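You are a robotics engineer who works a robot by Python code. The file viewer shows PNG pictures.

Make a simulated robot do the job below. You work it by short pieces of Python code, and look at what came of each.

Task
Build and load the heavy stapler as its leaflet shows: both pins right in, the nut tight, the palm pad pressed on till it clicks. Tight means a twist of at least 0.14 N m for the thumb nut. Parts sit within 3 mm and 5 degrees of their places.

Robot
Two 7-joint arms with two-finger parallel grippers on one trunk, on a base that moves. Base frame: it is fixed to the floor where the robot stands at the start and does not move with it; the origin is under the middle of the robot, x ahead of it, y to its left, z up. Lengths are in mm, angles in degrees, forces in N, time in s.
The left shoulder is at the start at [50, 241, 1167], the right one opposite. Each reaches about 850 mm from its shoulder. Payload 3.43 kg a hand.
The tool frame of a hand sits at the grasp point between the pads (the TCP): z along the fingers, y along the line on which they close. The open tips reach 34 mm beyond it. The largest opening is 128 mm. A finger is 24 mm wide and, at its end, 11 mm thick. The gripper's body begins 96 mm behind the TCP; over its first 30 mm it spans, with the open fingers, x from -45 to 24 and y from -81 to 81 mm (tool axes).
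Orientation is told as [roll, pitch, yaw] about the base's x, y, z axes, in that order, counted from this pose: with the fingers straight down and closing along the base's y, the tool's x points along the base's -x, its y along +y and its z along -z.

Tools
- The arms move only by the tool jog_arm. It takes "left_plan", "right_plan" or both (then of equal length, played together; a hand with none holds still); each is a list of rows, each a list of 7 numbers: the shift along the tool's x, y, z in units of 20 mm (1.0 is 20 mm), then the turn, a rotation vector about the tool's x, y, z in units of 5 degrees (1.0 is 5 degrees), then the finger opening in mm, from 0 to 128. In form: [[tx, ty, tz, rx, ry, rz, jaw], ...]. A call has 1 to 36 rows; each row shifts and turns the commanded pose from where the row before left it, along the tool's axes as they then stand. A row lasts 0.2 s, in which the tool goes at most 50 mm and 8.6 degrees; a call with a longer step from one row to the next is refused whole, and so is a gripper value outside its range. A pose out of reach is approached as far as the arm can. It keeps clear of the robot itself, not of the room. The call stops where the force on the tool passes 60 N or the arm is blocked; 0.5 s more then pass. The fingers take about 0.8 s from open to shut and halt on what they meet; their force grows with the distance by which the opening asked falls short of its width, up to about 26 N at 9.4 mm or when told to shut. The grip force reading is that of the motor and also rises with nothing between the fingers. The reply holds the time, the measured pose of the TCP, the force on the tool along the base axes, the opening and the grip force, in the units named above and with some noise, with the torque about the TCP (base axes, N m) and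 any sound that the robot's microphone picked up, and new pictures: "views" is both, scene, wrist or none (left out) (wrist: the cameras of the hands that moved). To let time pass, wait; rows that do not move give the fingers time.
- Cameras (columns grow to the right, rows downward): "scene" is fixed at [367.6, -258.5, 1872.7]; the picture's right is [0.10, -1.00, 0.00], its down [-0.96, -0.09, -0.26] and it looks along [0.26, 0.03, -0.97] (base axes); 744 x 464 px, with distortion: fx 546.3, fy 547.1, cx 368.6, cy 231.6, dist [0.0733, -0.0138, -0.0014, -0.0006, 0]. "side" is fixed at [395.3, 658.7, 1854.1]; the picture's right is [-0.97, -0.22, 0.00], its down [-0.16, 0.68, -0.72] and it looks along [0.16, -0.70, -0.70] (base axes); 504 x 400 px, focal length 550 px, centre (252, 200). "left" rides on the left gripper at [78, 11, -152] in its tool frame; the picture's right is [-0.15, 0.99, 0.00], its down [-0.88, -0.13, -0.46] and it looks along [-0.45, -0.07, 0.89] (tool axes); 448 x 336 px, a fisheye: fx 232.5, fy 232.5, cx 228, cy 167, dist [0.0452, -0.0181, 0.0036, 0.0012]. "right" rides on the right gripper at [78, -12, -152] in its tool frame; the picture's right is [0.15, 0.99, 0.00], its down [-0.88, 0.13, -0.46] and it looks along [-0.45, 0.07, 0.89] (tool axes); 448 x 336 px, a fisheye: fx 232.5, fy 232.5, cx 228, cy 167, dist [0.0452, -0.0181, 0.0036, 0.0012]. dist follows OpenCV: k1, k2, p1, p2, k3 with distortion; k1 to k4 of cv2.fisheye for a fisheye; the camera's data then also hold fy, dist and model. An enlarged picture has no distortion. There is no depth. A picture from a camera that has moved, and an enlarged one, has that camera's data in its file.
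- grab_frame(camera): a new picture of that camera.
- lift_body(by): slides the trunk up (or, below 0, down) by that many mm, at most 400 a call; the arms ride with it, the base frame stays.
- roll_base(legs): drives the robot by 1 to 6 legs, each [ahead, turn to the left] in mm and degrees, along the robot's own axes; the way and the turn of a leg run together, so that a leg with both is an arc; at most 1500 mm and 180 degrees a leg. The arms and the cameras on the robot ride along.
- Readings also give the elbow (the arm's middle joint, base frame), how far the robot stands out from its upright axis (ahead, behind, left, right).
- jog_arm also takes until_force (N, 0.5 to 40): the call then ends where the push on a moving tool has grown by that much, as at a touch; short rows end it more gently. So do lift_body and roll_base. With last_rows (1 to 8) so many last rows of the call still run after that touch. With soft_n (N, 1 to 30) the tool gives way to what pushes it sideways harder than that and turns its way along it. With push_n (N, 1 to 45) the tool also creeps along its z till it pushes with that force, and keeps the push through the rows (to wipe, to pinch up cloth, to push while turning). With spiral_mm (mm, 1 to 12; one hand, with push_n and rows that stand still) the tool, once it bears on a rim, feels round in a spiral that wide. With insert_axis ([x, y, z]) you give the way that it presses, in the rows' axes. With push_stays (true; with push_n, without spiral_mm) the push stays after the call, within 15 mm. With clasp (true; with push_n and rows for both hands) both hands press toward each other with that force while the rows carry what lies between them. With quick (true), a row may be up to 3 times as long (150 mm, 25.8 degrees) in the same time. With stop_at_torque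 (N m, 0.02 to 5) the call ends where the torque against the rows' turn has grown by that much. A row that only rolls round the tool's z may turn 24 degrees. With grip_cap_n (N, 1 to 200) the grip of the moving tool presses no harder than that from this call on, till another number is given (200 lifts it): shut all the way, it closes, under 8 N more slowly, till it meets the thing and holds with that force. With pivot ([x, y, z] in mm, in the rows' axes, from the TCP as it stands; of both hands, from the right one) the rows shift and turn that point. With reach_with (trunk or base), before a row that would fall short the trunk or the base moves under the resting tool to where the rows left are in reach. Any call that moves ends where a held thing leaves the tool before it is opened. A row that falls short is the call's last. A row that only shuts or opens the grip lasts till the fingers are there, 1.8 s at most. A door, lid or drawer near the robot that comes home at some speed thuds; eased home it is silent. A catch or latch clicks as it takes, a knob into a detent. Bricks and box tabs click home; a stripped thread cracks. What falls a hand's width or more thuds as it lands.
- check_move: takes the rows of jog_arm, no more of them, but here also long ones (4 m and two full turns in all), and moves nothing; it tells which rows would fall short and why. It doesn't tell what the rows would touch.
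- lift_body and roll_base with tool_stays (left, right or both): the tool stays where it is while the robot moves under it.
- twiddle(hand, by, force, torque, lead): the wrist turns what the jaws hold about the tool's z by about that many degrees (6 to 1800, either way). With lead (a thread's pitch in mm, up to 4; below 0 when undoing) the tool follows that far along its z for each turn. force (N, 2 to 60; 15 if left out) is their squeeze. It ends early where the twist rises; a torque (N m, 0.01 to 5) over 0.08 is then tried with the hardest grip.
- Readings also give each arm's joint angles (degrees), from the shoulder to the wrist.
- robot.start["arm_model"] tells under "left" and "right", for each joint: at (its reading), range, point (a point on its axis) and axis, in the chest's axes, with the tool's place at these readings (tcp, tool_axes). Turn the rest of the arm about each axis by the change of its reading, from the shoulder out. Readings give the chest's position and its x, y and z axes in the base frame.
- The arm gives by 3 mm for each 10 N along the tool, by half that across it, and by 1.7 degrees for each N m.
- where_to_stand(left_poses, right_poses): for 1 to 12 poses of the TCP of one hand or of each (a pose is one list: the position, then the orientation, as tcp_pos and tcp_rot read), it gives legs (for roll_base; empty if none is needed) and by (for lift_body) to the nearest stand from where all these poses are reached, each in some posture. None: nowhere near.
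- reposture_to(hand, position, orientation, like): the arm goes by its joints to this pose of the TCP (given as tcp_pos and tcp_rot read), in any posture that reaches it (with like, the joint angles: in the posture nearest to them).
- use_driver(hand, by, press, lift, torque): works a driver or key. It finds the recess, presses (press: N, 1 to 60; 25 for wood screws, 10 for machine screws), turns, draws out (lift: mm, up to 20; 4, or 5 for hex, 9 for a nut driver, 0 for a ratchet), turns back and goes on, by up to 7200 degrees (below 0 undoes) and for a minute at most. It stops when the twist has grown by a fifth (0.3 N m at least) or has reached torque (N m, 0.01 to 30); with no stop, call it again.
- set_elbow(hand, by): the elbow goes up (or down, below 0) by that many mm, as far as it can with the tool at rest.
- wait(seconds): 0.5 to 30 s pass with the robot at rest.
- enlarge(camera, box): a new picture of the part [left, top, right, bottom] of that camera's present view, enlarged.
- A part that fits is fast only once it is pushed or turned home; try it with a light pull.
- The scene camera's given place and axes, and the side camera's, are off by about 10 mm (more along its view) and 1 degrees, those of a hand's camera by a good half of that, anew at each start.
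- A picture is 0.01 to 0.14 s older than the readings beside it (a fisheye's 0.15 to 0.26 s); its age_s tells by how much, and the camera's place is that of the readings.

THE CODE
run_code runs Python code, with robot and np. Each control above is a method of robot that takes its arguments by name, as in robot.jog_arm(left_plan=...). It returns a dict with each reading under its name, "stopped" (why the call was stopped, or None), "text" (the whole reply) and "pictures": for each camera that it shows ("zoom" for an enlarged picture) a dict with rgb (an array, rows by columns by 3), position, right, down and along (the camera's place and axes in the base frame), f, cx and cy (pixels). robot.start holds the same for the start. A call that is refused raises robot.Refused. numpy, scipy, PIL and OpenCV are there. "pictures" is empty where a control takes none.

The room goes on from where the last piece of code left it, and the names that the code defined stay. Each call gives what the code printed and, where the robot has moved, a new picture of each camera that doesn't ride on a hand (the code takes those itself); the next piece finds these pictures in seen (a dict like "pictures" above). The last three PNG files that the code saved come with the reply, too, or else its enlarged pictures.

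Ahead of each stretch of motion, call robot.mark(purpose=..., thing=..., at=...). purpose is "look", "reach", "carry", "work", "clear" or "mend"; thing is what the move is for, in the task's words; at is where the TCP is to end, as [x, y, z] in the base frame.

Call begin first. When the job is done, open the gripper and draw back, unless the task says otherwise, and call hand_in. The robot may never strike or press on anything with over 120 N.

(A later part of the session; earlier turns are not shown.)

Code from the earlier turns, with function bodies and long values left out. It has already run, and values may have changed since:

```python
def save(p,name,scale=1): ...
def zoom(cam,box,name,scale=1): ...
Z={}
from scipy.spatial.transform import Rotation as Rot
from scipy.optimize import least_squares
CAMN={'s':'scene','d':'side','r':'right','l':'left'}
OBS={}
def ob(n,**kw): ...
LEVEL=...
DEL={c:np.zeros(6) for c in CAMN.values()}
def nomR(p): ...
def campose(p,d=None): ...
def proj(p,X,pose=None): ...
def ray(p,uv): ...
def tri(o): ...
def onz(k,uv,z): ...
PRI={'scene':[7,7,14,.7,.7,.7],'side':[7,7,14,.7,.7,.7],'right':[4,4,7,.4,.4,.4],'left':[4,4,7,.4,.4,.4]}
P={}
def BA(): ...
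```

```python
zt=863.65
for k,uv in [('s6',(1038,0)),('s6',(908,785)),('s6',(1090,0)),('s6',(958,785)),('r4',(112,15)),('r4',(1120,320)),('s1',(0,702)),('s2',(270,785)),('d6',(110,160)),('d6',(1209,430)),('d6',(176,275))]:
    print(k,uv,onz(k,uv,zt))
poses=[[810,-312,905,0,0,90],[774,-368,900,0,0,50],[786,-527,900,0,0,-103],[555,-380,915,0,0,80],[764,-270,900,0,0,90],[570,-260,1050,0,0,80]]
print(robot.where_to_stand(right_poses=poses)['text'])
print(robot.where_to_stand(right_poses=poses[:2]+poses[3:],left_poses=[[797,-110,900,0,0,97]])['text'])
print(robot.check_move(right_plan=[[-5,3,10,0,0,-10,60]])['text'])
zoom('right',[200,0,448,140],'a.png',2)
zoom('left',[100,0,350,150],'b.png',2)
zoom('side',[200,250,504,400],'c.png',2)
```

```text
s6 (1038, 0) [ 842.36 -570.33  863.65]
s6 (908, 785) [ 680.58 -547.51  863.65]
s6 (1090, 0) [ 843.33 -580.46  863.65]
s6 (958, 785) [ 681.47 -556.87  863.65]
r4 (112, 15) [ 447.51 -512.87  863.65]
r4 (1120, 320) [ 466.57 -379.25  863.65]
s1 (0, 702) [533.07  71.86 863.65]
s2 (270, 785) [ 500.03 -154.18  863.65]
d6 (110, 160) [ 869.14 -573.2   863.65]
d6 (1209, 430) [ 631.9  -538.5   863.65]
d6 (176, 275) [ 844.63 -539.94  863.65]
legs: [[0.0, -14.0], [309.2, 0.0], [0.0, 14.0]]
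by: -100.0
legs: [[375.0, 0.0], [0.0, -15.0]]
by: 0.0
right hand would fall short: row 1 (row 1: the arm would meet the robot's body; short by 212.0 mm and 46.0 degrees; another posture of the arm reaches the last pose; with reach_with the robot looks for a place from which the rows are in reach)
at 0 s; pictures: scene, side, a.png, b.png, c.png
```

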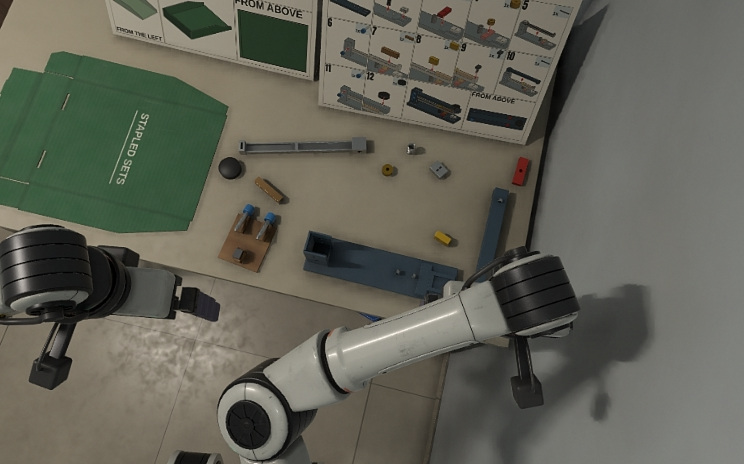

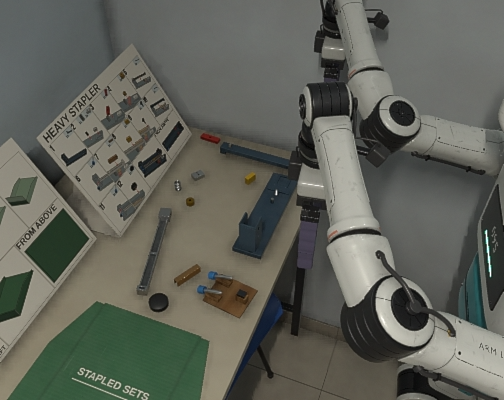

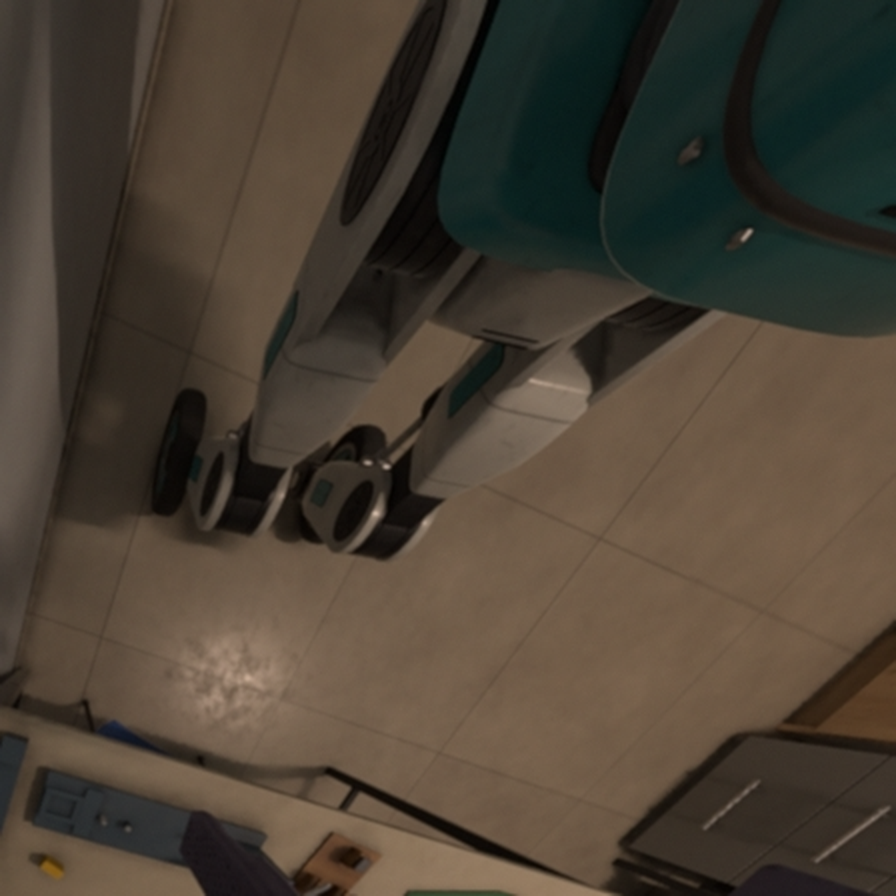

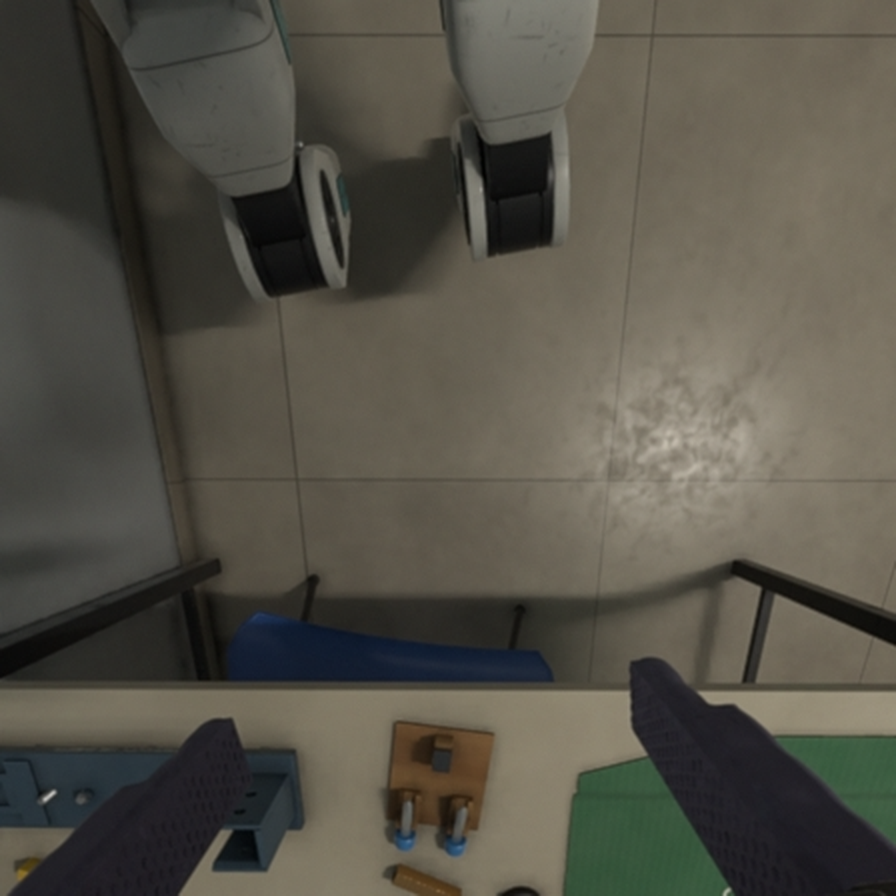

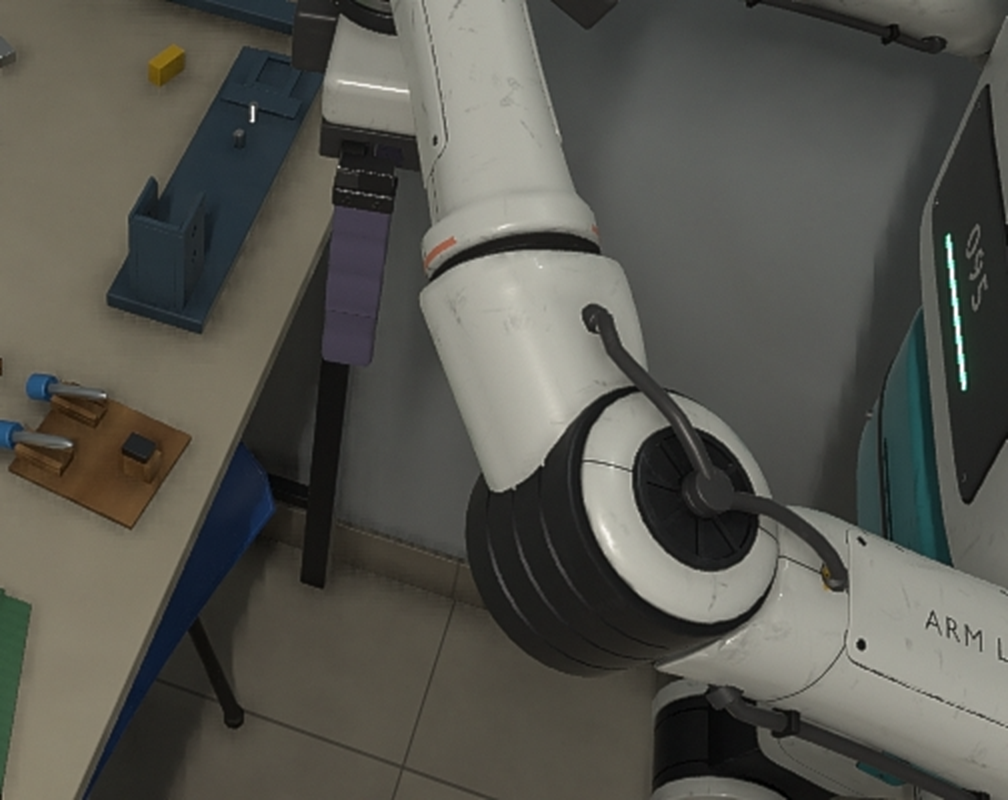

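```python
def Zm(key,cam,box,name=None,sc=None):
    p=robot.enlarge(camera=cam,box=[int(round(b)) for b in box])['pictures']['zoom']
    if sc is None: sc={'scene':1.5,'side':2,'right':2,'left':2}[cam]
    p['cam']=cam;p['sc']=sc;Z[key]=p
    if name: save(p,name,sc)
    return p
Zm('t1','right',[200,0,448,140]);Zm('t2','left',[100,0,350,150]);Zm('t3','side',[200,250,504,400])
TH=np.radians(-8.3); Vt=np.array([np.cos(TH),np.sin(TH),0]); Wt=np.array([-np.sin(TH),np.cos(TH),0])
def rep(n,X): print(n,X,'table frame',round(X@Vt,1),round(X@Wt,1))
rep('corner',onz('r4',(112,15),zt)); rep('red',P['rH']); rep('peg',P['peg']); rep('spring',P['spring']); rep('post',P['post']);rep('hL',P['hL'])
rep('chair corner',tri(dict(t1=(108,721),t2=(252,614),t3=(270,480))))
rep('wall floor',onz('t2',(185,500),0));rep('wall floor',onz('t2',(125,130),0)); rep('wall floor',onz('t3',(450,600),0))
rep('knee L',tri(dict(t1=(385,558),t2=(518,252))));rep('knee R',tri(dict(t1=(245,532),t2=(300,292))))
Zm('t4','side',[400,230,504,400],'a.png'); Zm('t5','right',[330,0,448,90],'b.png'); Zm('t6','scene',[100,330,500,464],'c.png')
```

```text
corner [ 447.51 -512.87  863.65] table frame 516.9 -442.9
red [ 786.25 -527.39  872.72] table frame 854.1 -408.4
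peg [ 716.37 -486.03  892.29] table frame 779.0 -377.5
spring [ 810.27 -312.23  888.28] table frame 846.9 -192.0
post [ 562.05 -304.65  892.91] table frame 600.1 -220.3
hL [ 564.41 -157.12  915.09] table frame 581.2 -74.0
chair corner [ 515.61 -285.29  473.33] table frame 551.4 -207.9
wall floor [ 361.88 -513.58   -0.  ] table frame 432.2 -456.0
wall floor [-163.89 -425.84    0.  ] table frame -100.7 -445.0
wall floor [ 332.43 -501.68    0.  ] table frame 401.4 -448.4
knee L [180.05 118.14 494.14] table frame 161.1 142.9
knee R [ 175.63 -121.69  472.46] table frame 191.4 -95.1
at 0 s; pictures: a.png, b.png, c.png
```

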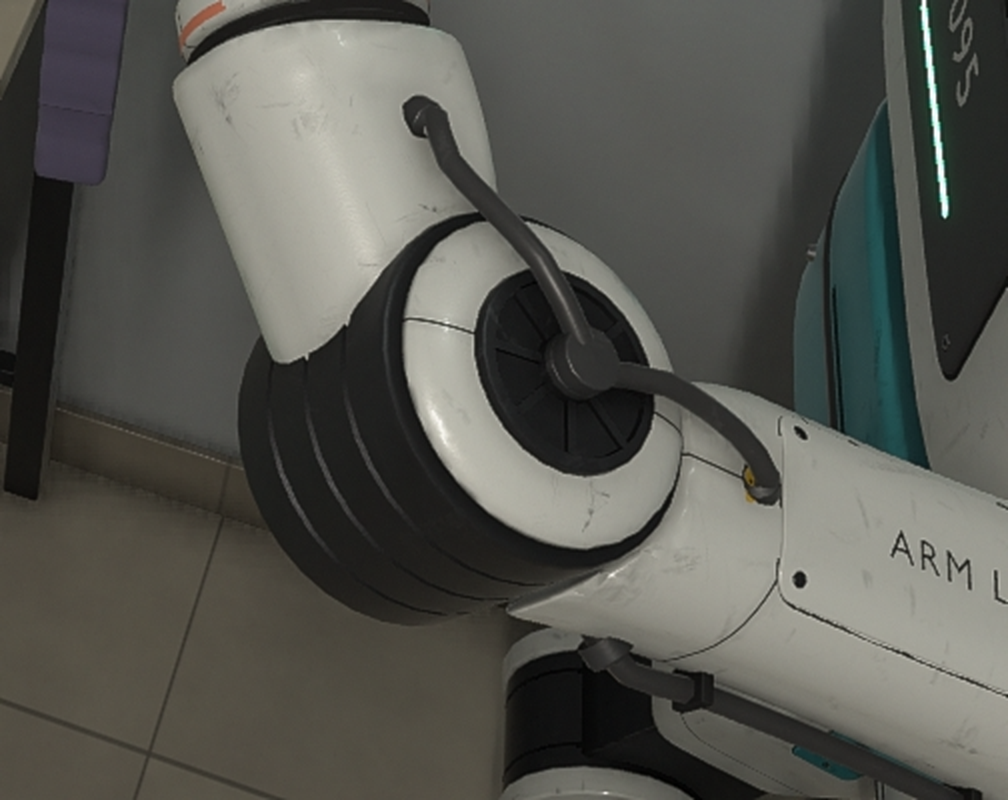

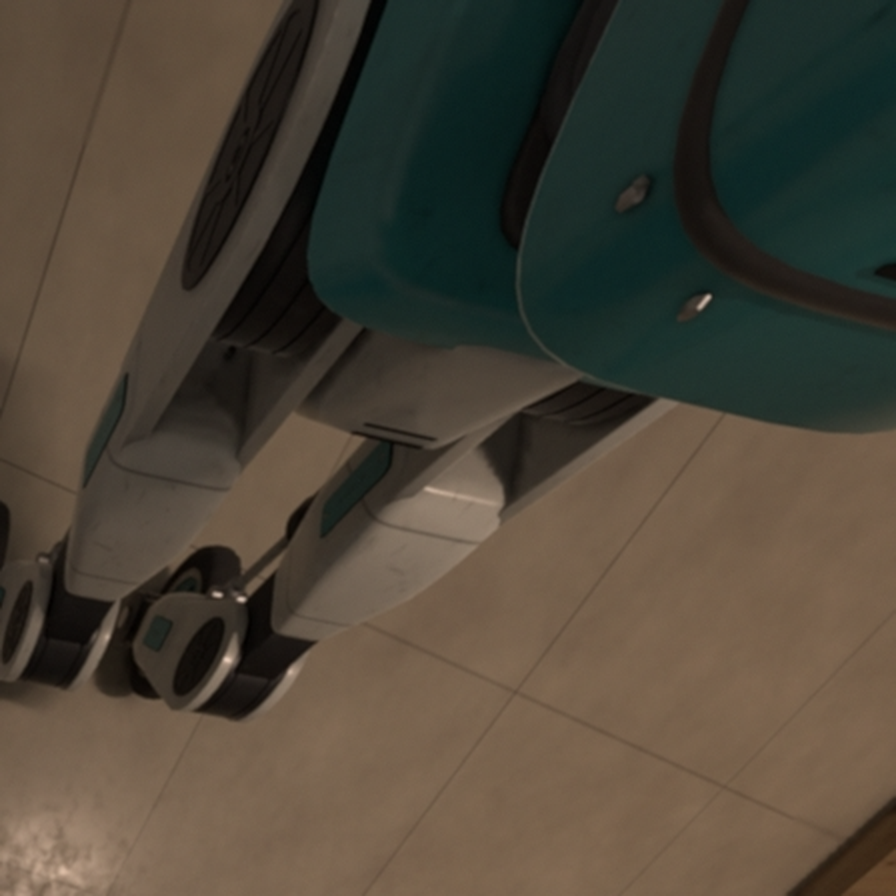

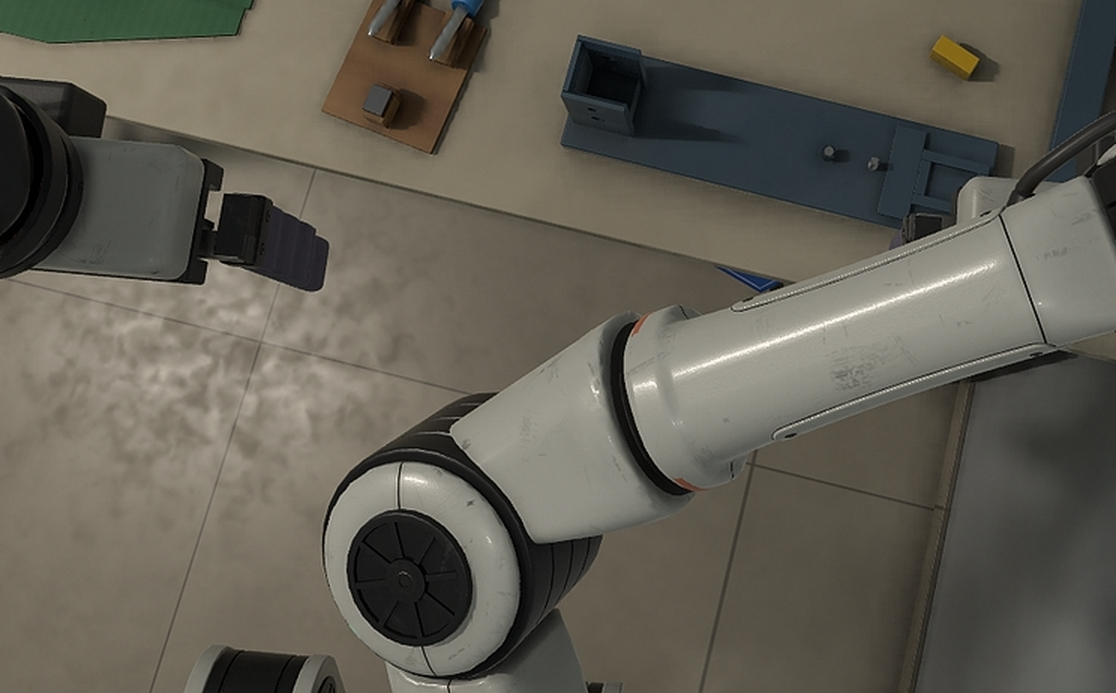

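```python
AM=robot.start['arm_model']
R0=np.diag([-1.,1,-1])
def Rrpy(rpy): return Rot.from_euler('xyz',rpy,degrees=True).as_matrix()@R0
def rpyR(R): return Rot.from_matrix(R@R0).as_euler('xyz',degrees=True)
def Rv(ax,deg): ax=np.array(ax,float); return Rot.from_rotvec(ax/np.linalg.norm(ax)*np.radians(deg)).as_matrix()
def ori(psi,lean=0): # lean>0: wrist leans toward tool +x (camera side)
    return Rrpy([0,0,psi])@Rv([0,1,0],-lean)
def fk(h,q):
    m=AM[h]; R=np.eye(3); t=np.zeros(3); pts=[]
    for i in range(7):
        p=np.array(m['point'][i]); pts.append(R@p+t)
        Ri=Rv(m['axis'][i],q[i]-m['at'][i]); t=t+R@(p-Ri@p); R=R@Ri
    return R@np.array(m['tcp'])+t, R@np.array(m['tool_axes']).T, np.array(pts)
def ik(h,pos,R,q0,stand,ez=None):
    Rb=Rv([0,0,1],stand[3]); c=np.array(stand[:3]); pl=Rb.T@(np.array(pos)-c); Rl=Rb.T@R
    lo,hi=np.array(AM[h]['range']).T; q0=np.clip(q0,lo+.1,hi-.1)
    def f(q):
        p,Rr,pts=fk(h,q); r=[p-pl,np.degrees(Rot.from_matrix(Rr@Rl.T).as_rotvec())*3,(q-q0)*0.01]
        if ez is not None: r.append([(pts[3][2]-ez)*0.05])
        return np.concatenate(r)
    s=least_squares(f,q0,bounds=(lo,hi)); pts=fk(h,s.x)[2]
    return s.x,np.linalg.norm(s.fun[:6]),Rb@pts[3]+c
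print(ori(0,10)[:,2])
def tip2tcp(tip,R): return np.array(tip,float)-34*R[:,2]
keys=[('spring',[810,-312,875],261.5,0),('post',[562,-304,892],261.5,0),('anvil',[774,-368,868],227.4,0),('pocket',[551,-380,884],261.5,0),('red',[786,-527,867],256.9,13),('stud',[557,-334,883],261.5,13),('nut1',[557,-334,892],306,0),('nut2',[557,-334,892],216,0),('mag',[797,-110,866],96.9,0),('magP',[569,-257,965],261.5,0),('stap',[700,-47,874],234.5,0),('yel',[636,-383,875],241.2,0),('drv',[568,-12,888],254.3,0),('lev',[610,-470,872],353,0),('lev2',[610,-470,872],173,0),('pad',[740,45,867],261,0),('padP',[551,-380,955],261,0)]
stand=[320,110,1166.5,-10]
for ez in (0,130):
  for n,t,psi,le in keys:
    R=ori(psi,le); q,e,el=ik('right',tip2tcp(t,R),R,np.array([110,45,-90,100,-70,95,(psi-200)*-1.]),stand,ez)
    print(n,q.round(0),round(e,1),el.round(0),round(el@Wt))
for n,t,psi,le in [('pinR',[645,-57,872],164,25),('pinL',[657,-15,872],164,25),('ins0',[495,-147,910],-8.5,4),('ins1',[550,-155,910],-8.5,4),('hold',[578,-200,868],81.5,0),('mag',[797,-110,866],96.9,0),('magP',[569,-257,965],261.5,0)]:
    R=ori(psi,le); q,e,el=ik('left',tip2tcp(t,R),R,np.array([110,10,-90,70,-70,95,psi-110.]),stand)
    print(n,q.round(0),round(e,1),el.round(0))
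```

```text
[ 0.17  0.   -0.98]
spring [ 90.  46. -95.  73. -88.  86. -64.] 0.0 [ 518. -381. 1167.] -303
post [  99.   89. -100.  131.  -91.   89.  -50.] 0.0 [ 297. -445. 1167.] -398
anvil [ 91.  55. -96.  76. -88.  84. -36.] 0.0 [ 477. -408. 1167.] -335
pocket [ 90.  97. -93. 122. -91.  88. -66.] 0.0 [ 256. -439. 1165.] -397
red [  91.   47. -102.   45.  -94.   83.  -87.] 0.0 [ 513. -385. 1167.] -307
stud [  95.   85. -100.  134. -102.   96.  -43.] 0.0 [ 321. -447. 1167.] -396
nut1 [  94.   93.  -95.  128.  -91.   89. -101.] 0.0 [ 277. -443. 1165.] -398
nut2 [ 94.  93. -95. 128. -91.  89. -11.] 0.0 [ 277. -443. 1165.] -398
mag [ 90.  29. -96.  87. -89.  84. 131.] 0.0 [ 581. -316. 1167.] -229
magP [ 86.  80. -70. 133. -79. 102. -37.] 0.0 [ 345. -446. 1169.] -392
stap [ 90.  30. -95. 110. -91.  86.  15.] 0.0 [ 577. -321. 1167.] -234
yel [ 92.  81. -97. 107. -91.  86. -45.] 0.0 [ 343. -447. 1167.] -392
drv [ 90.  28. -92. 135. -91.  88.  22.] 0.0 [ 583. -312. 1167.] -225
lev [ 105.   87. -110.   97.  -90.   85. -172.] 3.5 [ 311. -446. 1169.] -397
lev2 [  96.   87. -101.   96.  -90.   85.    6.] 0.0 [ 311. -446. 1167.] -397
pad [ 90.  11. -96.  92. -90.  84. -10.] 0.0 [ 623. -230. 1167.] -138
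padP [100.  96. -87. 121. -84. 101. -65.] 0.0 [ 262. -440. 1166.] -398
spring [ 117.   33. -147.   73.  -52.   62.  -73.] 0.0 [ 540. -336. 1274.] -254
post [ 145.   88. -147.  131.  -90.   88.  -49.] 0.9 [ 299. -445. 1174.] -398
anvil [ 119.   43. -147.   76.  -58.   63.  -43.] 0.1 [ 502. -374. 1265.] -297
pocket [  4. 116. -24. 122. -76.  61. -69.] 0.0 [ 288. -416. 1295.] -371
red [ 107.   39. -147.   46.  -60.   69.  -91.] 0.3 [ 533. -363. 1221.] -282
stud [ 139.   81. -147.  134.  -99.   89.  -41.] 0.6 [ 326. -445. 1202.] -393
nut1 [  -1.  116.  -14.  128.  -78.   63. -104.] 0.0 [ 301. -418. 1295.] -370
nut2 [ -1. 116. -14. 128. -78.  63. -14.] 0.0 [ 301. -418. 1295.] -370
mag [ 118.   15. -139.   87.  -54.   56.  121.] 0.0 [ 585. -252. 1295.] -165
magP [ 157.   74. -147.  133.  -73.   86.  -41.] 0.3 [ 328. -436. 1248.] -384
stap [ 118.   20. -127.  110.  -71.   58.   11.] 0.0 [ 574. -274. 1296.] -188
yel [ 135.   75. -147.  107.  -83.   75.  -46.] 0.3 [ 351. -441. 1220.] -386
drv [ 118.   22. -116.  135.  -81.   62.   21.] 0.0 [ 571. -279. 1296.] -194
lev [ 139.   84. -147.   97.  -87.   81. -172.] 3.7 [ 314. -446. 1188.] -396
lev2 [ 139.   84. -147.   96.  -86.   81.    6.] 0.5 [ 315. -446. 1188.] -396
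pad [ 117.    1. -128.   92.  -59.   56.  -18.] 0.0 [ 608. -173. 1295.] -84
padP [ 16. 116. -21. 121. -70.  75. -71.] 0.0 [ 260. -411. 1295.] -369
pinR [ 88. -12. -98.  59. -65.  93.  65.] 0.0 [ 690.  203. 1155.]
pinL [ 89.  -4. -99.  69. -65.  92.  65.] 0.0 [ 707.  245. 1160.]
ins0 [ 94. -23. -90.  92. -90.  82. -63.] 28.8 [ 659.  153. 1187.]
ins1 [ 93. -23. -90.  84. -91.  85. -72.] 18.1 [ 660.  153. 1183.]
hold [ 83. -23. -90.  74. -98.  81.   8.] 36.5 [ 658.  154. 1133.]
mag [  91.  -22. -102.   36.  -80.   84.  -16.] 0.0 [ 664.  158. 1166.]
magP [109. -23. -97.  68. -62.  64. 172.] 77.3 [ 647.  156. 1253.]
at 0 s; pictures: none, as the robot has not moved
```

```python
S=dict(robot.start); PSI={'left':0.,'right':0.}; JAW={'left':128.,'right':128.}
def Ro(o): return Rrpy([0,0,o[0]])@Rv([0,1,0],-o[1])@Rv([1,0,0],o[2])
def oR(R,near):
    a=Rot.from_matrix(R@R0).as_euler('ZYX',degrees=True); psi=a[0]+360*round((near-a[0])/360)
    return np.array([psi,-a[1],-a[2]])
def cur(h='right'):
    R=Rrpy(S[h+'_tcp_rot']); return np.array(S[h+'_tcp_pos'],float),oR(R,PSI[h]),R
print(oR(Ro([250,20,7]),200))
def o3(o): return np.array((list(np.atleast_1d(o))+[0,0])[:3],float)
def plan(wps,h='right',v=42,w=8.2,rad=40,start=None,acc=2.0,dec=3.0,nmin=1):
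    """wps: (pos, ori or None, jaw or None[, corner radius]); rounded corners, eased ends"""
    p0,o0=start if start else cur(h)[:2]
    Pp=[p0]+[np.array(x[0],float) for x in wps]
    L=np.concatenate([[0],np.cumsum([max(np.linalg.norm(b-a),1e-3) for a,b in zip(Pp,Pp[1:])])])
    oi=[0]+[i+1 for i,x in enumerate(wps) if x[1] is not None]; ov=np.array([o0]+[o3(x[1]) for x in wps if x[1] is not None])
    ji=[0]+[i+1 for i,x in enumerate(wps) if x[2] is not None]; jv=[JAW[h]]+[x[2] for x in wps if x[2] is not None]
    K=np.column_stack([np.array(Pp)]+[np.interp(L,L[oi],ov[:,k]) for k in range(3)]+[np.interp(L,L[ji],jv)])
    D=[K[0]]
    for i in range(1,len(K)-1):
        r=wps[i-1][3] if len(wps[i-1])>3 else rad
        a=K[i]+(K[i-1]-K[i])*min(.5,r/(L[i]-L[i-1])); b=K[i]+(K[i+1]-K[i])*min(.5,r/(L[i+1]-L[i]))
        s=D[-1]; D+=[s+(a-s)*t for t in np.linspace(0,1,12)[1:]]
        D+=[(1-t)**2*a+2*t*(1-t)*K[i]+t*t*b for t in np.linspace(0,1,16)[1:]]
    s=D[-1]; D+=[s+(K[-1]-s)*t for t in np.linspace(0,1,12)[1:]]; D=np.array(D)
    Rs=[Ro(d[3:6]) for d in D]
    c=np.concatenate([[0],np.cumsum([max(np.linalg.norm(D[i+1,:3]-D[i,:3])/v,np.degrees(Rot.from_matrix(Rs[i].T@Rs[i+1]).magnitude())/w,1e-7) for i in range(len(D)-1)])])
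    n=nmin
    while True:
        t=np.arange(n)+.5; sp=np.minimum(1,np.minimum(t/acc,(n-t)/dec))
        if sp.sum()>=c[-1]: break
        n+=1
    cs=np.cumsum(sp)/sp.sum()*c[-1]; Q=np.column_stack([np.interp(cs,c,D[:,k]) for k in range(7)])
    rows=[];p=p0;R=Ro(o0)
    for q in Q:
        Rn=Ro(q[3:6]); rows.append([*(R.T@(q[:3]-p)/20),*(np.degrees(Rot.from_matrix(R.T@Rn).as_rotvec())/5),q[6]]); p=q[:3];R=Rn
    return [[float(x) for x in r] for r in rows],Q[-1]
def upd(r,h='right',quiet=False):
    S.update({k:v for k,v in r.items() if k!='pictures'})
    known=set(robot.start)
    extra=[l for l in r['text'].split('\n') if l.split(':')[0] not in known]
    if not quiet:
        p,o,R=cur(h); el=np.array(S[h+'_elbow'])
        print('t',S['clock'],'tcp',p,'o',o,'F',np.array(S[h+'_wrist_force']),'T',np.array(S[h+'_torque']),'open',S[h+'_opening'],'grip',S[h+'_finger_force'],'\n   q',np.round(S[h+'_joint angles']),'elbow',el.round(0),'w',round(el@Wt),'chest',np.array(S['chest position']),'| stopped:',r['stopped'],extra)
    return r
def go(wps,h='right',kw={},hold=0,**k):
    rows,Q=plan(wps,h,**k); rows+= [[0]*6+[float(Q[6])]]*hold
    for i in range(0,len(rows),36):
        r=robot.jog_arm(**{h+'_plan':rows[i:i+36]},**kw)
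        if r['stopped']: break
    PSI[h]=Q[3];JAW[h]=Q[6]; return upd(r,h)
def chk(wps,h='right',**k):
    rows,Q=plan(wps,h,**k); return robot.check_move(**{h+'_plan':rows[:36]})['text'],len(rows)
print(chk([([587,-236,980],283,50),([587,-236,905],283,50)],v=80,w=20))
print(chk([([587,-236,980],283,50),([587,-236,905],283,50),([354,-322,930],283,50),([500,-54,905],120,50),([250,-50,920],276,50)],v=80,w=30))
print(chk([([587,-236,980],103,50),([587,-236,905],103,50),([500,-54,905],120,50),([250,-50,920],276,50)],v=80,w=30))
for a in [(633,194),(693,305)]:
    X=tri(dict(t5=a,t4=(812,253))); print(X,proj(Z['t4'],X))
Zm('fr1','right',[110,112,185,187],'a.png');Zm('fr2','right',[280,132,355,207],'b.png');Zm('fl','scene',[110,255,234,332],'c.png')
```

```text
[250.  20.   7.]
("right hand would fall short: row 2, 3, 4, 5, 6, 7, 8, 9, 10, 11, 12, 13, 14, 15, 16, 17, 18 (row 2: the arm would meet the robot's body; short by 6.0 mm and 6.0 degrees; another posture of the arm reaches the last pose; with reach_with the robot looks for a place from which the rows are in reach)", 18)
("right hand would fall short: row 2, 3, 4, 5, 6, 7, 8, 9, 10, 11, 12, 13, 14, 15, 16, 17, 18, 19, 20, 21, 22, 23, 24, 25, 26 (row 2: the arm would meet the robot's body; short by 16.0 mm and 16.0 degrees; another posture of the arm reaches the last pose; with reach_with the robot looks for a place from which the rows are in reach)", 26)
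("right hand would fall short: row 1, 2, 3, 4, 5, 6, 7, 8, 9, 10, 11, 12, 13, 14, 15 (row 1: the arm would meet the robot's body; short by 9.0 mm and 3.0 degrees; another posture of the arm reaches the last pose; with reach_with the robot looks for a place from which the rows are in reach)", 15)
[ 114.94 -110.88  941.87] [847.34 241.75]
[136.92 -80.99 966.7 ] [813.   252.74]
at 0 s; pictures: scene, side, a.png, b.png, c.png
```

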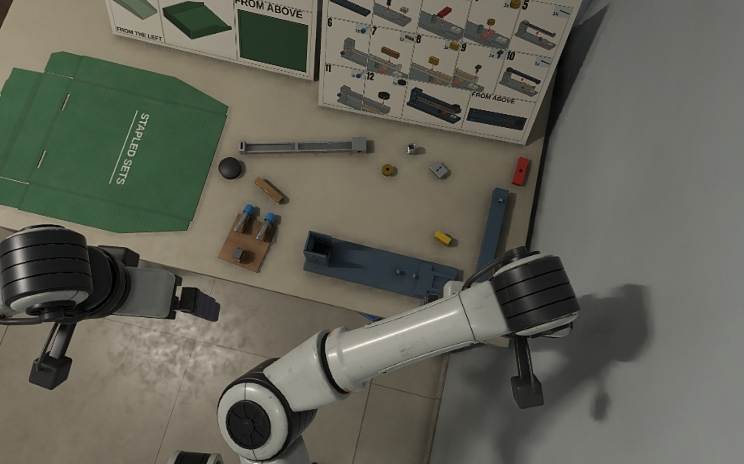

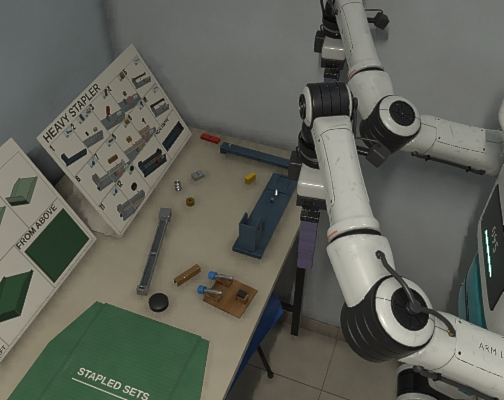

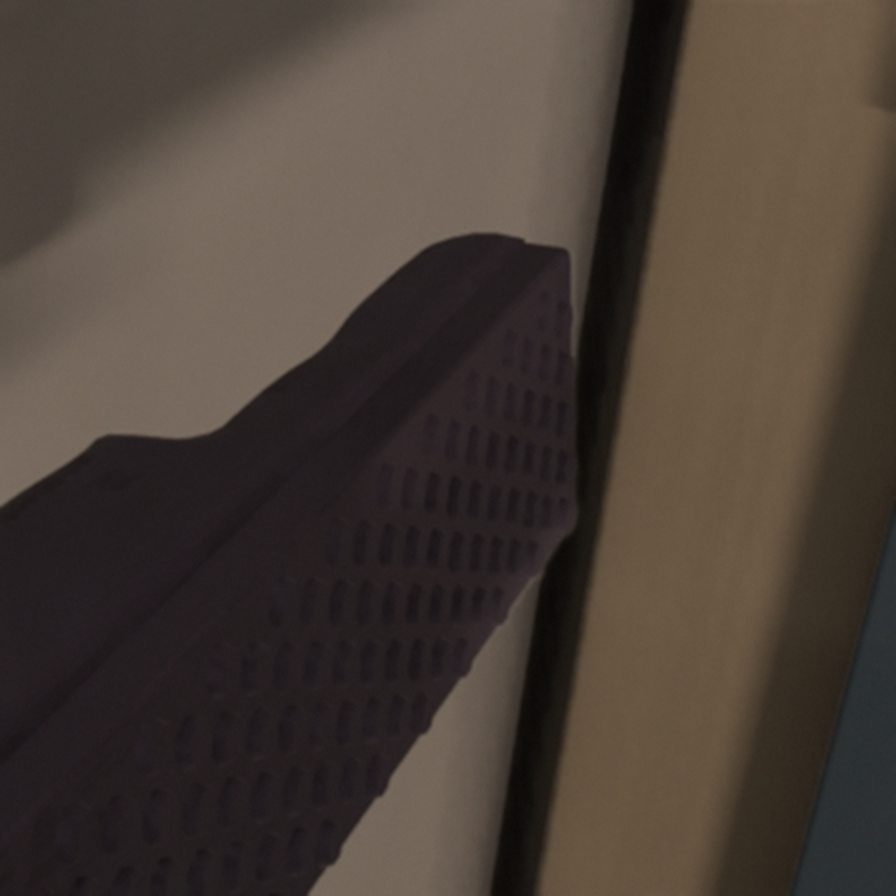

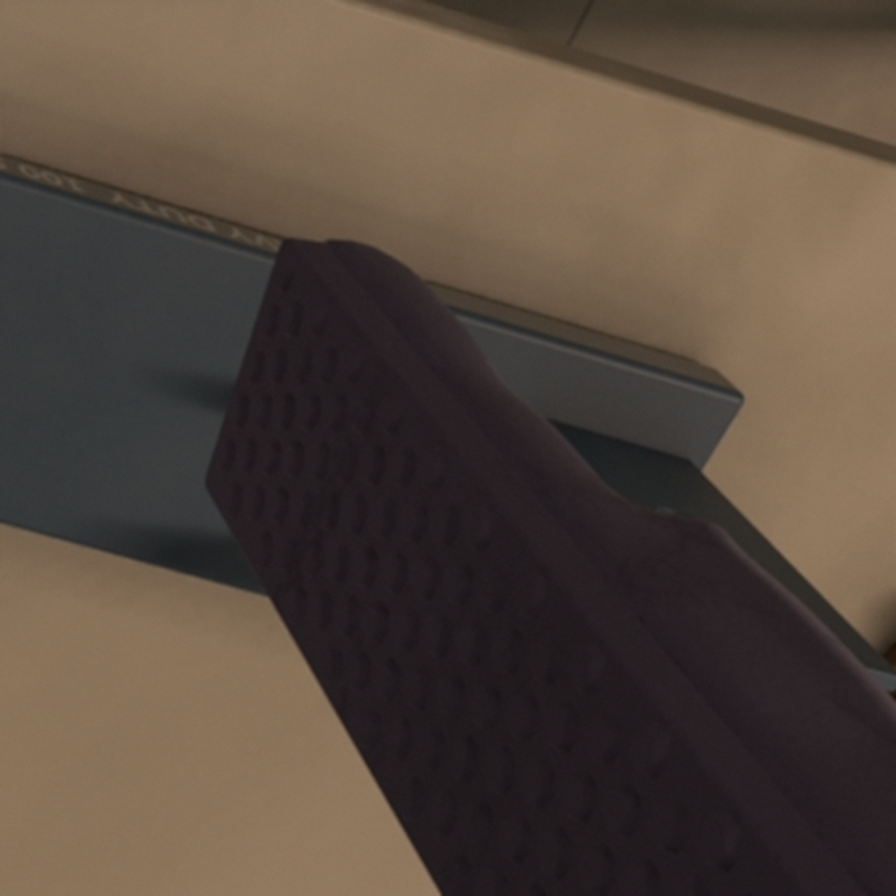

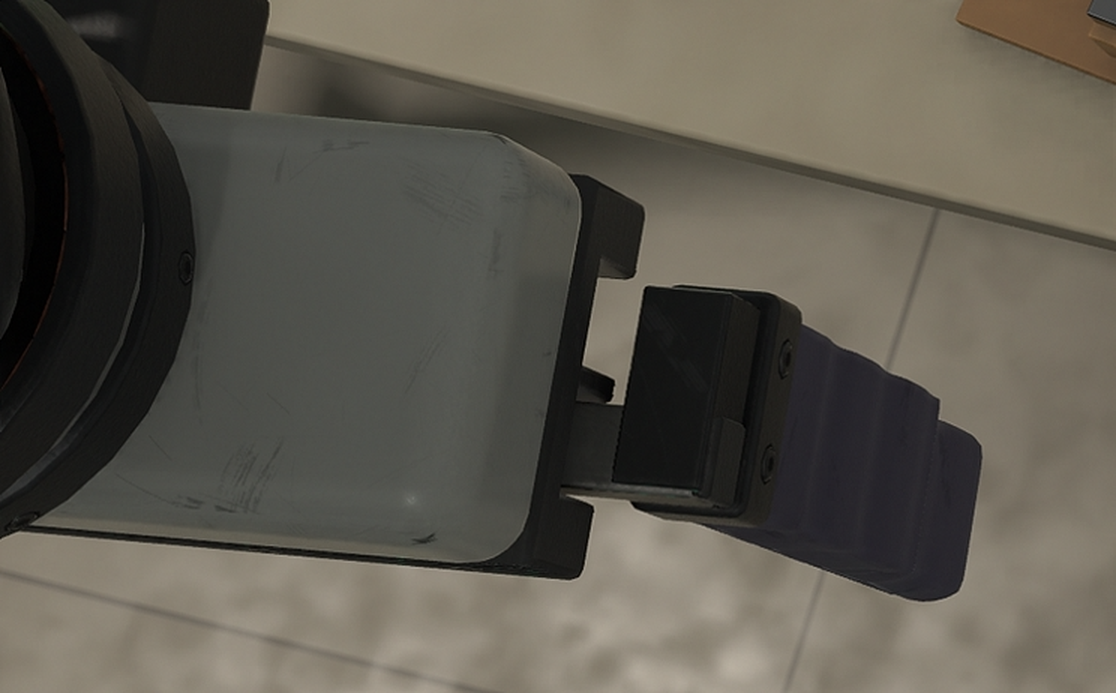

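```python
def tag(p,h='right'):
    p['tcp']=cur(h)[0]; p['Rt']=cur(h)[2]
def intool(k,uv,z=34):
    p=Z[k]; C,d=ray(p,uv); C=p['Rt'].T@(C-p['tcp']); d=p['Rt'].T@d; return C+d*(z-C[2])/d[2]
for k,uv in [('fr1',(569,250)),('fr1',(577,524)),('fr2',(285,239)),('fr2',(205,486))]:
    tag(Z[k]); print(intool(k,uv))
Zm('t7','scene',[315,0,585,150],sc=1);Zm('t8','side',[85,55,169,122],sc=2.4)
rep('leaflet top',tri(dict(t7=(706,33),t8=(748,3))))
MNT={}
for h,k in (('right','r1'),('left','l1')):
    p,o,R=cur(h); MNT[h]=(R.T@(Z[k]['position']-p),R.T@nomR(Z[k])); print(MNT[h])
def fish(q):
    q=np.atleast_2d(q); r=np.hypot(q[:,0],q[:,1]); th=np.arctan2(r,q[:,2]); td=th*(1+.0452*th**2-.0181*th**4+.0036*th**6+.0012*th**8)
    return np.column_stack([228+232.5*td*q[:,0]/r,167+232.5*td*q[:,1]/r])
def handpx(h,tcp,R,X):
    C=tcp+R@MNT[h][0]; Rc=R@MNT[h][1]; return fish((np.array(X)-C)@Rc)
for st in ([354,127,-22],[271,161,-22]):
  Rb=Rv([0,0,1],st[2])
  for o in ([0,0,-30],[-10,15,-40],[-20,20,-40]):
    tcp=Rb@np.array([420,340,1130])+[st[0],st[1],0]; R=Rb@Ro(o)
    print(o,R[:,2],handpx('left',tcp,R,[P['post'],P['hL'],[551,-380,950]]).round(0).tolist())
  for o in ([0,0,30],[-10,15,40],[-20,20,40]):
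    tcp=Rb@np.array([420,340,1130])+[st[0],st[1],0]; R=Rb@Ro(o)
    print(o,R[:,2],handpx('left',tcp,R,[P['post'],P['hL'],[551,-380,950]]).round(0).tolist())
def legs_end(legs):
    x=y=a=0
    for L,t in legs:
        t=np.radians(t); ch=L*np.sinc(t/2/np.pi); x+=ch*np.cos(a+t/2);y+=ch*np.sin(a+t/2);a+=t
    return x,y,np.degrees(a)
print(legs_end([[50,28],[235,0],[103,-50]]))
print(chk([([420,340,1130],[0,0,30],128)],'left'))
```

```text
[ 11.43 -64.44  34.  ]
[-12.23 -63.79  34.  ]
[12.03 66.17 34.  ]
[-11.62  66.31  34.  ]
leaflet top [ 976.28 -539.75 1101.18] table frame 1044.0 -393.2
(array([  77.33,  -10.4 , -152.44]), array([[ 0.15, -0.88, -0.45],
       [ 0.99,  0.13,  0.06],
       [ 0.  , -0.45,  0.89]]))
(array([  77.6,   13.2, -151.1]), array([[-0.15, -0.88, -0.45],
       [ 0.99, -0.13, -0.07],
       [-0.  , -0.46,  0.89]]))
[0, 0, -30] [ 0.19  0.46 -0.87] [[-135.0, 214.0], [-125.0, 170.0], [-162.0, 248.0]]
[-10, 15, -40] [ 0.51  0.44 -0.74] [[-162.0, 277.0], [-169.0, 231.0], [-174.0, 325.0]]
[-20, 20, -40] [ 0.62  0.3  -0.72] [[-117.0, 296.0], [-132.0, 260.0], [-117.0, 338.0]]
[0, 0, 30] [-0.19 -0.46 -0.87] [[86.0, 93.0], [95.0, 71.0], [65.0, 105.0]]
[-10, 15, 40] [-0.17 -0.65 -0.74] [[125.0, 97.0], [126.0, 76.0], [110.0, 113.0]]
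[-20, 20, 40] [-0.24 -0.65 -0.72] [[143.0, 117.0], [139.0, 97.0], [130.0, 135.0]]
[0, 0, -30] [ 0.19  0.46 -0.87] [[-111.0, 251.0], [-101.0, 216.0], [-133.0, 283.0]]
[-10, 15, -40] [ 0.51  0.44 -0.74] [[-121.0, 301.0], [-123.0, 265.0], [-130.0, 343.0]]
[-20, 20, -40] [ 0.62  0.3  -0.72] [[-79.0, 309.0], [-86.0, 280.0], [-79.0, 346.0]]
[0, 0, 30] [-0.19 -0.46 -0.87] [[94.0, 118.0], [103.0, 102.0], [73.0, 130.0]]
[-10, 15, 40] [-0.17 -0.65 -0.74] [[139.0, 118.0], [141.0, 102.0], [123.0, 133.0]]
[-20, 20, 40] [-0.24 -0.65 -0.72] [[159.0, 135.0], [158.0, 119.0], [146.0, 152.0]]
(np.float64(355.15210590286324), np.float64(127.52307985624113), np.float64(-22.0))
('every row is in reach', 11)
at 0 s; pictures: scene, side, 052_zoom.png, 053_zoom.png
```

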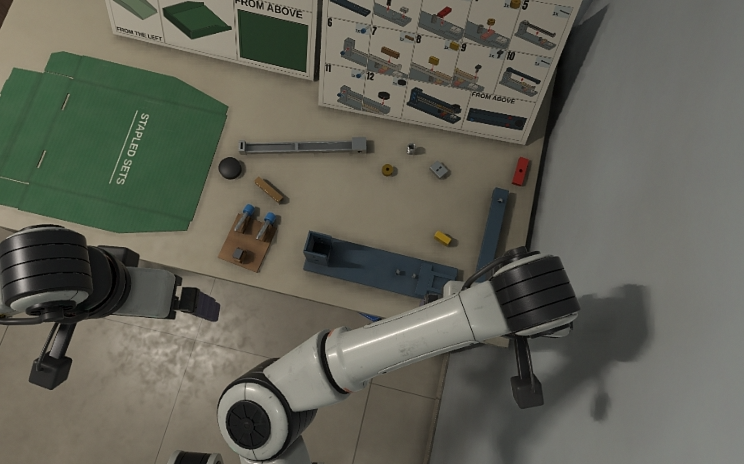

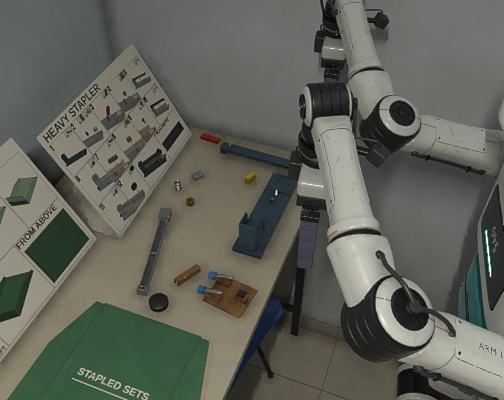

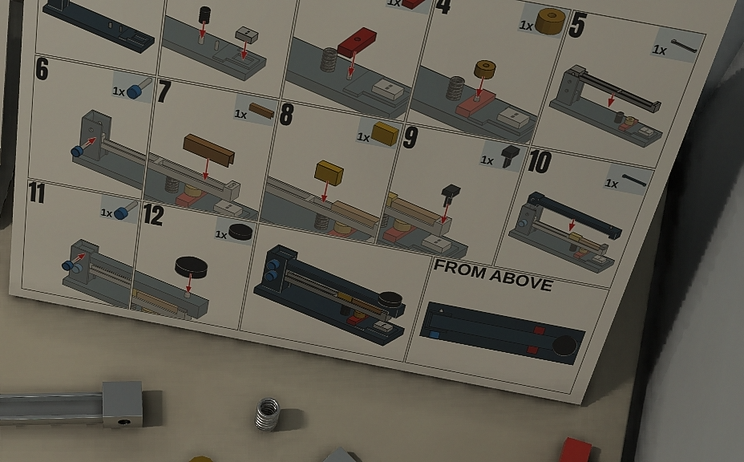

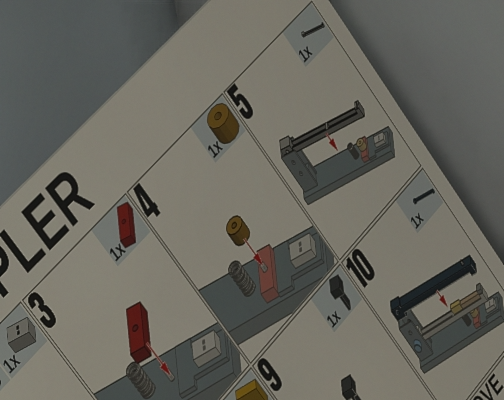

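```python
robot.mark(purpose='clear',thing='left hand, out of the way of the stapler parts',at=[420,340,1130])
go([([420,340,1130],[0,0,30],128)],'left')
robot.mark(purpose='reach',thing='spring',at=[628,-418,1154])
r=robot.roll_base(legs=[[50,28],[235,0],[103,-50]]); upd(r); print(r['text'])
for c in ('left','right'):
    p=robot.grab_frame(camera=c)['pictures'][c]; save(p,c+'.png',2)
    t,o,R=cur(c); print(R.T@(p['position']-t), np.degrees(Rot.from_matrix(MNT[c][1].T@R.T@nomR(p)).as_rotvec()))
```

```text
t 2.6 tcp [ 421.2  339.4 1129.5] o [-0.1  0.2 30.2] F [ 0.   0.6 -0.2] T [-0.02  0.    0.02] open 128.0 grip 0.0 
   q [ 105.   72.  -78.   90.  -56.  103. -151.] elbow [ 160.  531. 1200.] w 548 chest [  -0.3    0.6 1167.2] | stopped: None ["left joints allow a turn about the tool's z of: [20.0, -330.0]"]
t 8.3 tcp [ 625.7 -417.1 1155.3] o [-22.   -0.    0.1] F [0.  1.1 0.1] T [ 0.   -0.01 -0.03] open 128.1 grip 0.0 
   q [107. -18.  72.  80.  77. 115. 113.] elbow [ 605. -147. 1260.] w -58 chest [ 354.2  127.3 1168.7] | stopped: None []
clock: 8.3
left_tcp_pos: [872.5, 283.4, 1129.5]
left_tcp_rot: [-30.0, -0.1, -22.1]
left_wrist_force: [-0.2, 1.1, 0.0]
left_torque: [0.0, -0.01, 0.01]
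left_opening: 128.0
left_finger_force: 0.0
left_joint angles: [104.9, 71.7, -78.1, 89.8, -56.1, 103.0, -150.5]
left_elbow: [704.4, 557.9, 1201.1]
right_tcp_pos: [625.7, -417.1, 1155.3]
right_tcp_rot: [-0.1, 0.0, -22.0]
right_wrist_force: [0.0, 1.1, 0.1]
right_torque: [0.0, -0.01, -0.03]
right_opening: 128.1
right_finger_force: 0.0
right_joint angles: [106.6, -18.4, 71.8, 80.4, 77.0, 115.1, 112.6]
right_elbow: [604.9, -146.6, 1260.3]
trunk travel left (down, up): [-339.0, 63.0]
robot x, y, heading: [355.8, 124.6, -22.4]
stands out: [503.0, 280.0, 587.0, 484.0]
chest position: [354.2, 127.3, 1168.7]
chest axes: [[0.9268, -0.3756, -0.0001], [0.3756, 0.9268, 0.0002], [0.0, -0.0002, 1.0]]
[  78.15   12.92 -152.07] [ 0.02 -0.02 -0.  ]
[  75.28  -10.41 -151.88] [-0.08  0.23  0.15]
at 8 s; pictures: scene, side, left.png, right.png
```

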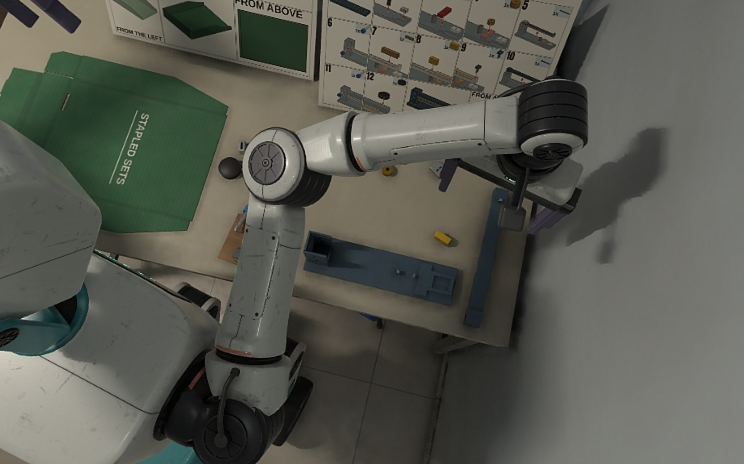

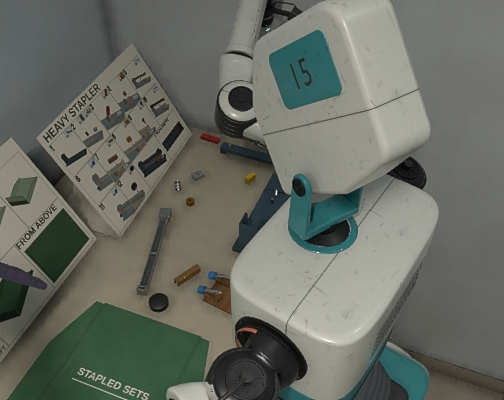

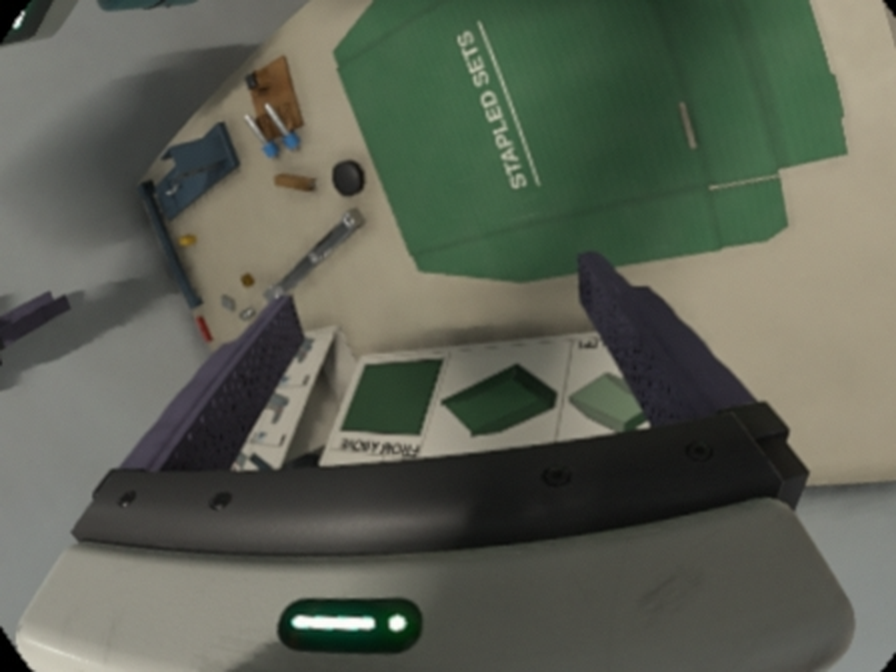

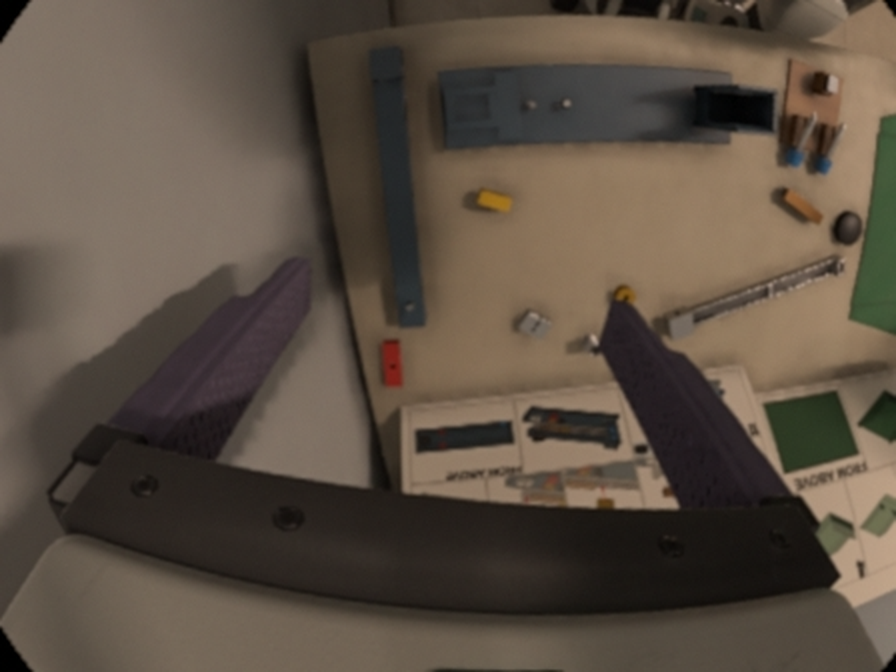

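```python
PSI['right']=-22;PSI['left']=-22
for i in range(4):
    if i: upd(robot.wait(seconds=0.5),quiet=True)
    for j in range(2):
        p=robot.grab_frame(camera='right')['pictures']['right']
        print(S['clock'],S['right_tcp_pos'],S['right_tcp_rot'],p['position'],p['along'].tolist(),S['chest position'])
Zm('r5','right',[213,10,293,90],'a.png');Zm('r6','right',[185,125,280,200],'b.png');Zm('s7','scene',[385,250,509,330],'c.png')
for k in('r5','r6'): tag(Z[k])
```

```text
8.3 [625.7, -417.1, 1155.3] [-0.1, 0.0, -22.0] [ 552.1 -398.3 1307.2] [0.4431, -0.1068, -0.89] [354.2, 127.3, 1168.7]
8.3 [625.7, -417.1, 1155.3] [-0.1, 0.0, -22.0] [ 552.1 -398.3 1307.2] [0.4431, -0.1068, -0.89] [354.2, 127.3, 1168.7]
8.8 [625.7, -417.0, 1155.3] [0.0, 0.0, -22.1] [ 552.  -398.1 1307.3] [0.4429, -0.107, -0.8901] [354.2, 127.5, 1168.7]
8.8 [625.7, -417.0, 1155.3] [0.0, 0.0, -22.1] [ 552.  -398.1 1307.3] [0.4429, -0.107, -0.8901] [354.2, 127.5, 1168.7]
9.3 [625.6, -417.1, 1155.4] [0.0, 0.0, -22.1] [ 552.  -398.2 1307.3] [0.443, -0.1071, -0.89] [354.2, 127.5, 1168.7]
9.3 [625.6, -417.1, 1155.4] [0.0, 0.0, -22.1] [ 552.  -398.2 1307.3] [0.443, -0.1071, -0.89] [354.2, 127.5, 1168.7]
9.8 [625.6, -417.1, 1155.4] [0.0, 0.0, -22.1] [ 551.9 -398.2 1307.3] [0.4431, -0.1071, -0.89] [354.2, 127.5, 1168.7]
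9.8 [625.6, -417.1, 1155.4] [0.0, 0.0, -22.1] [ 551.9 -398.2 1307.3] [0.4431, -0.1071, -0.89] [354.2, 127.5, 1168.7]
at 10 s; pictures: scene, side, a.png, b.png, c.png
```

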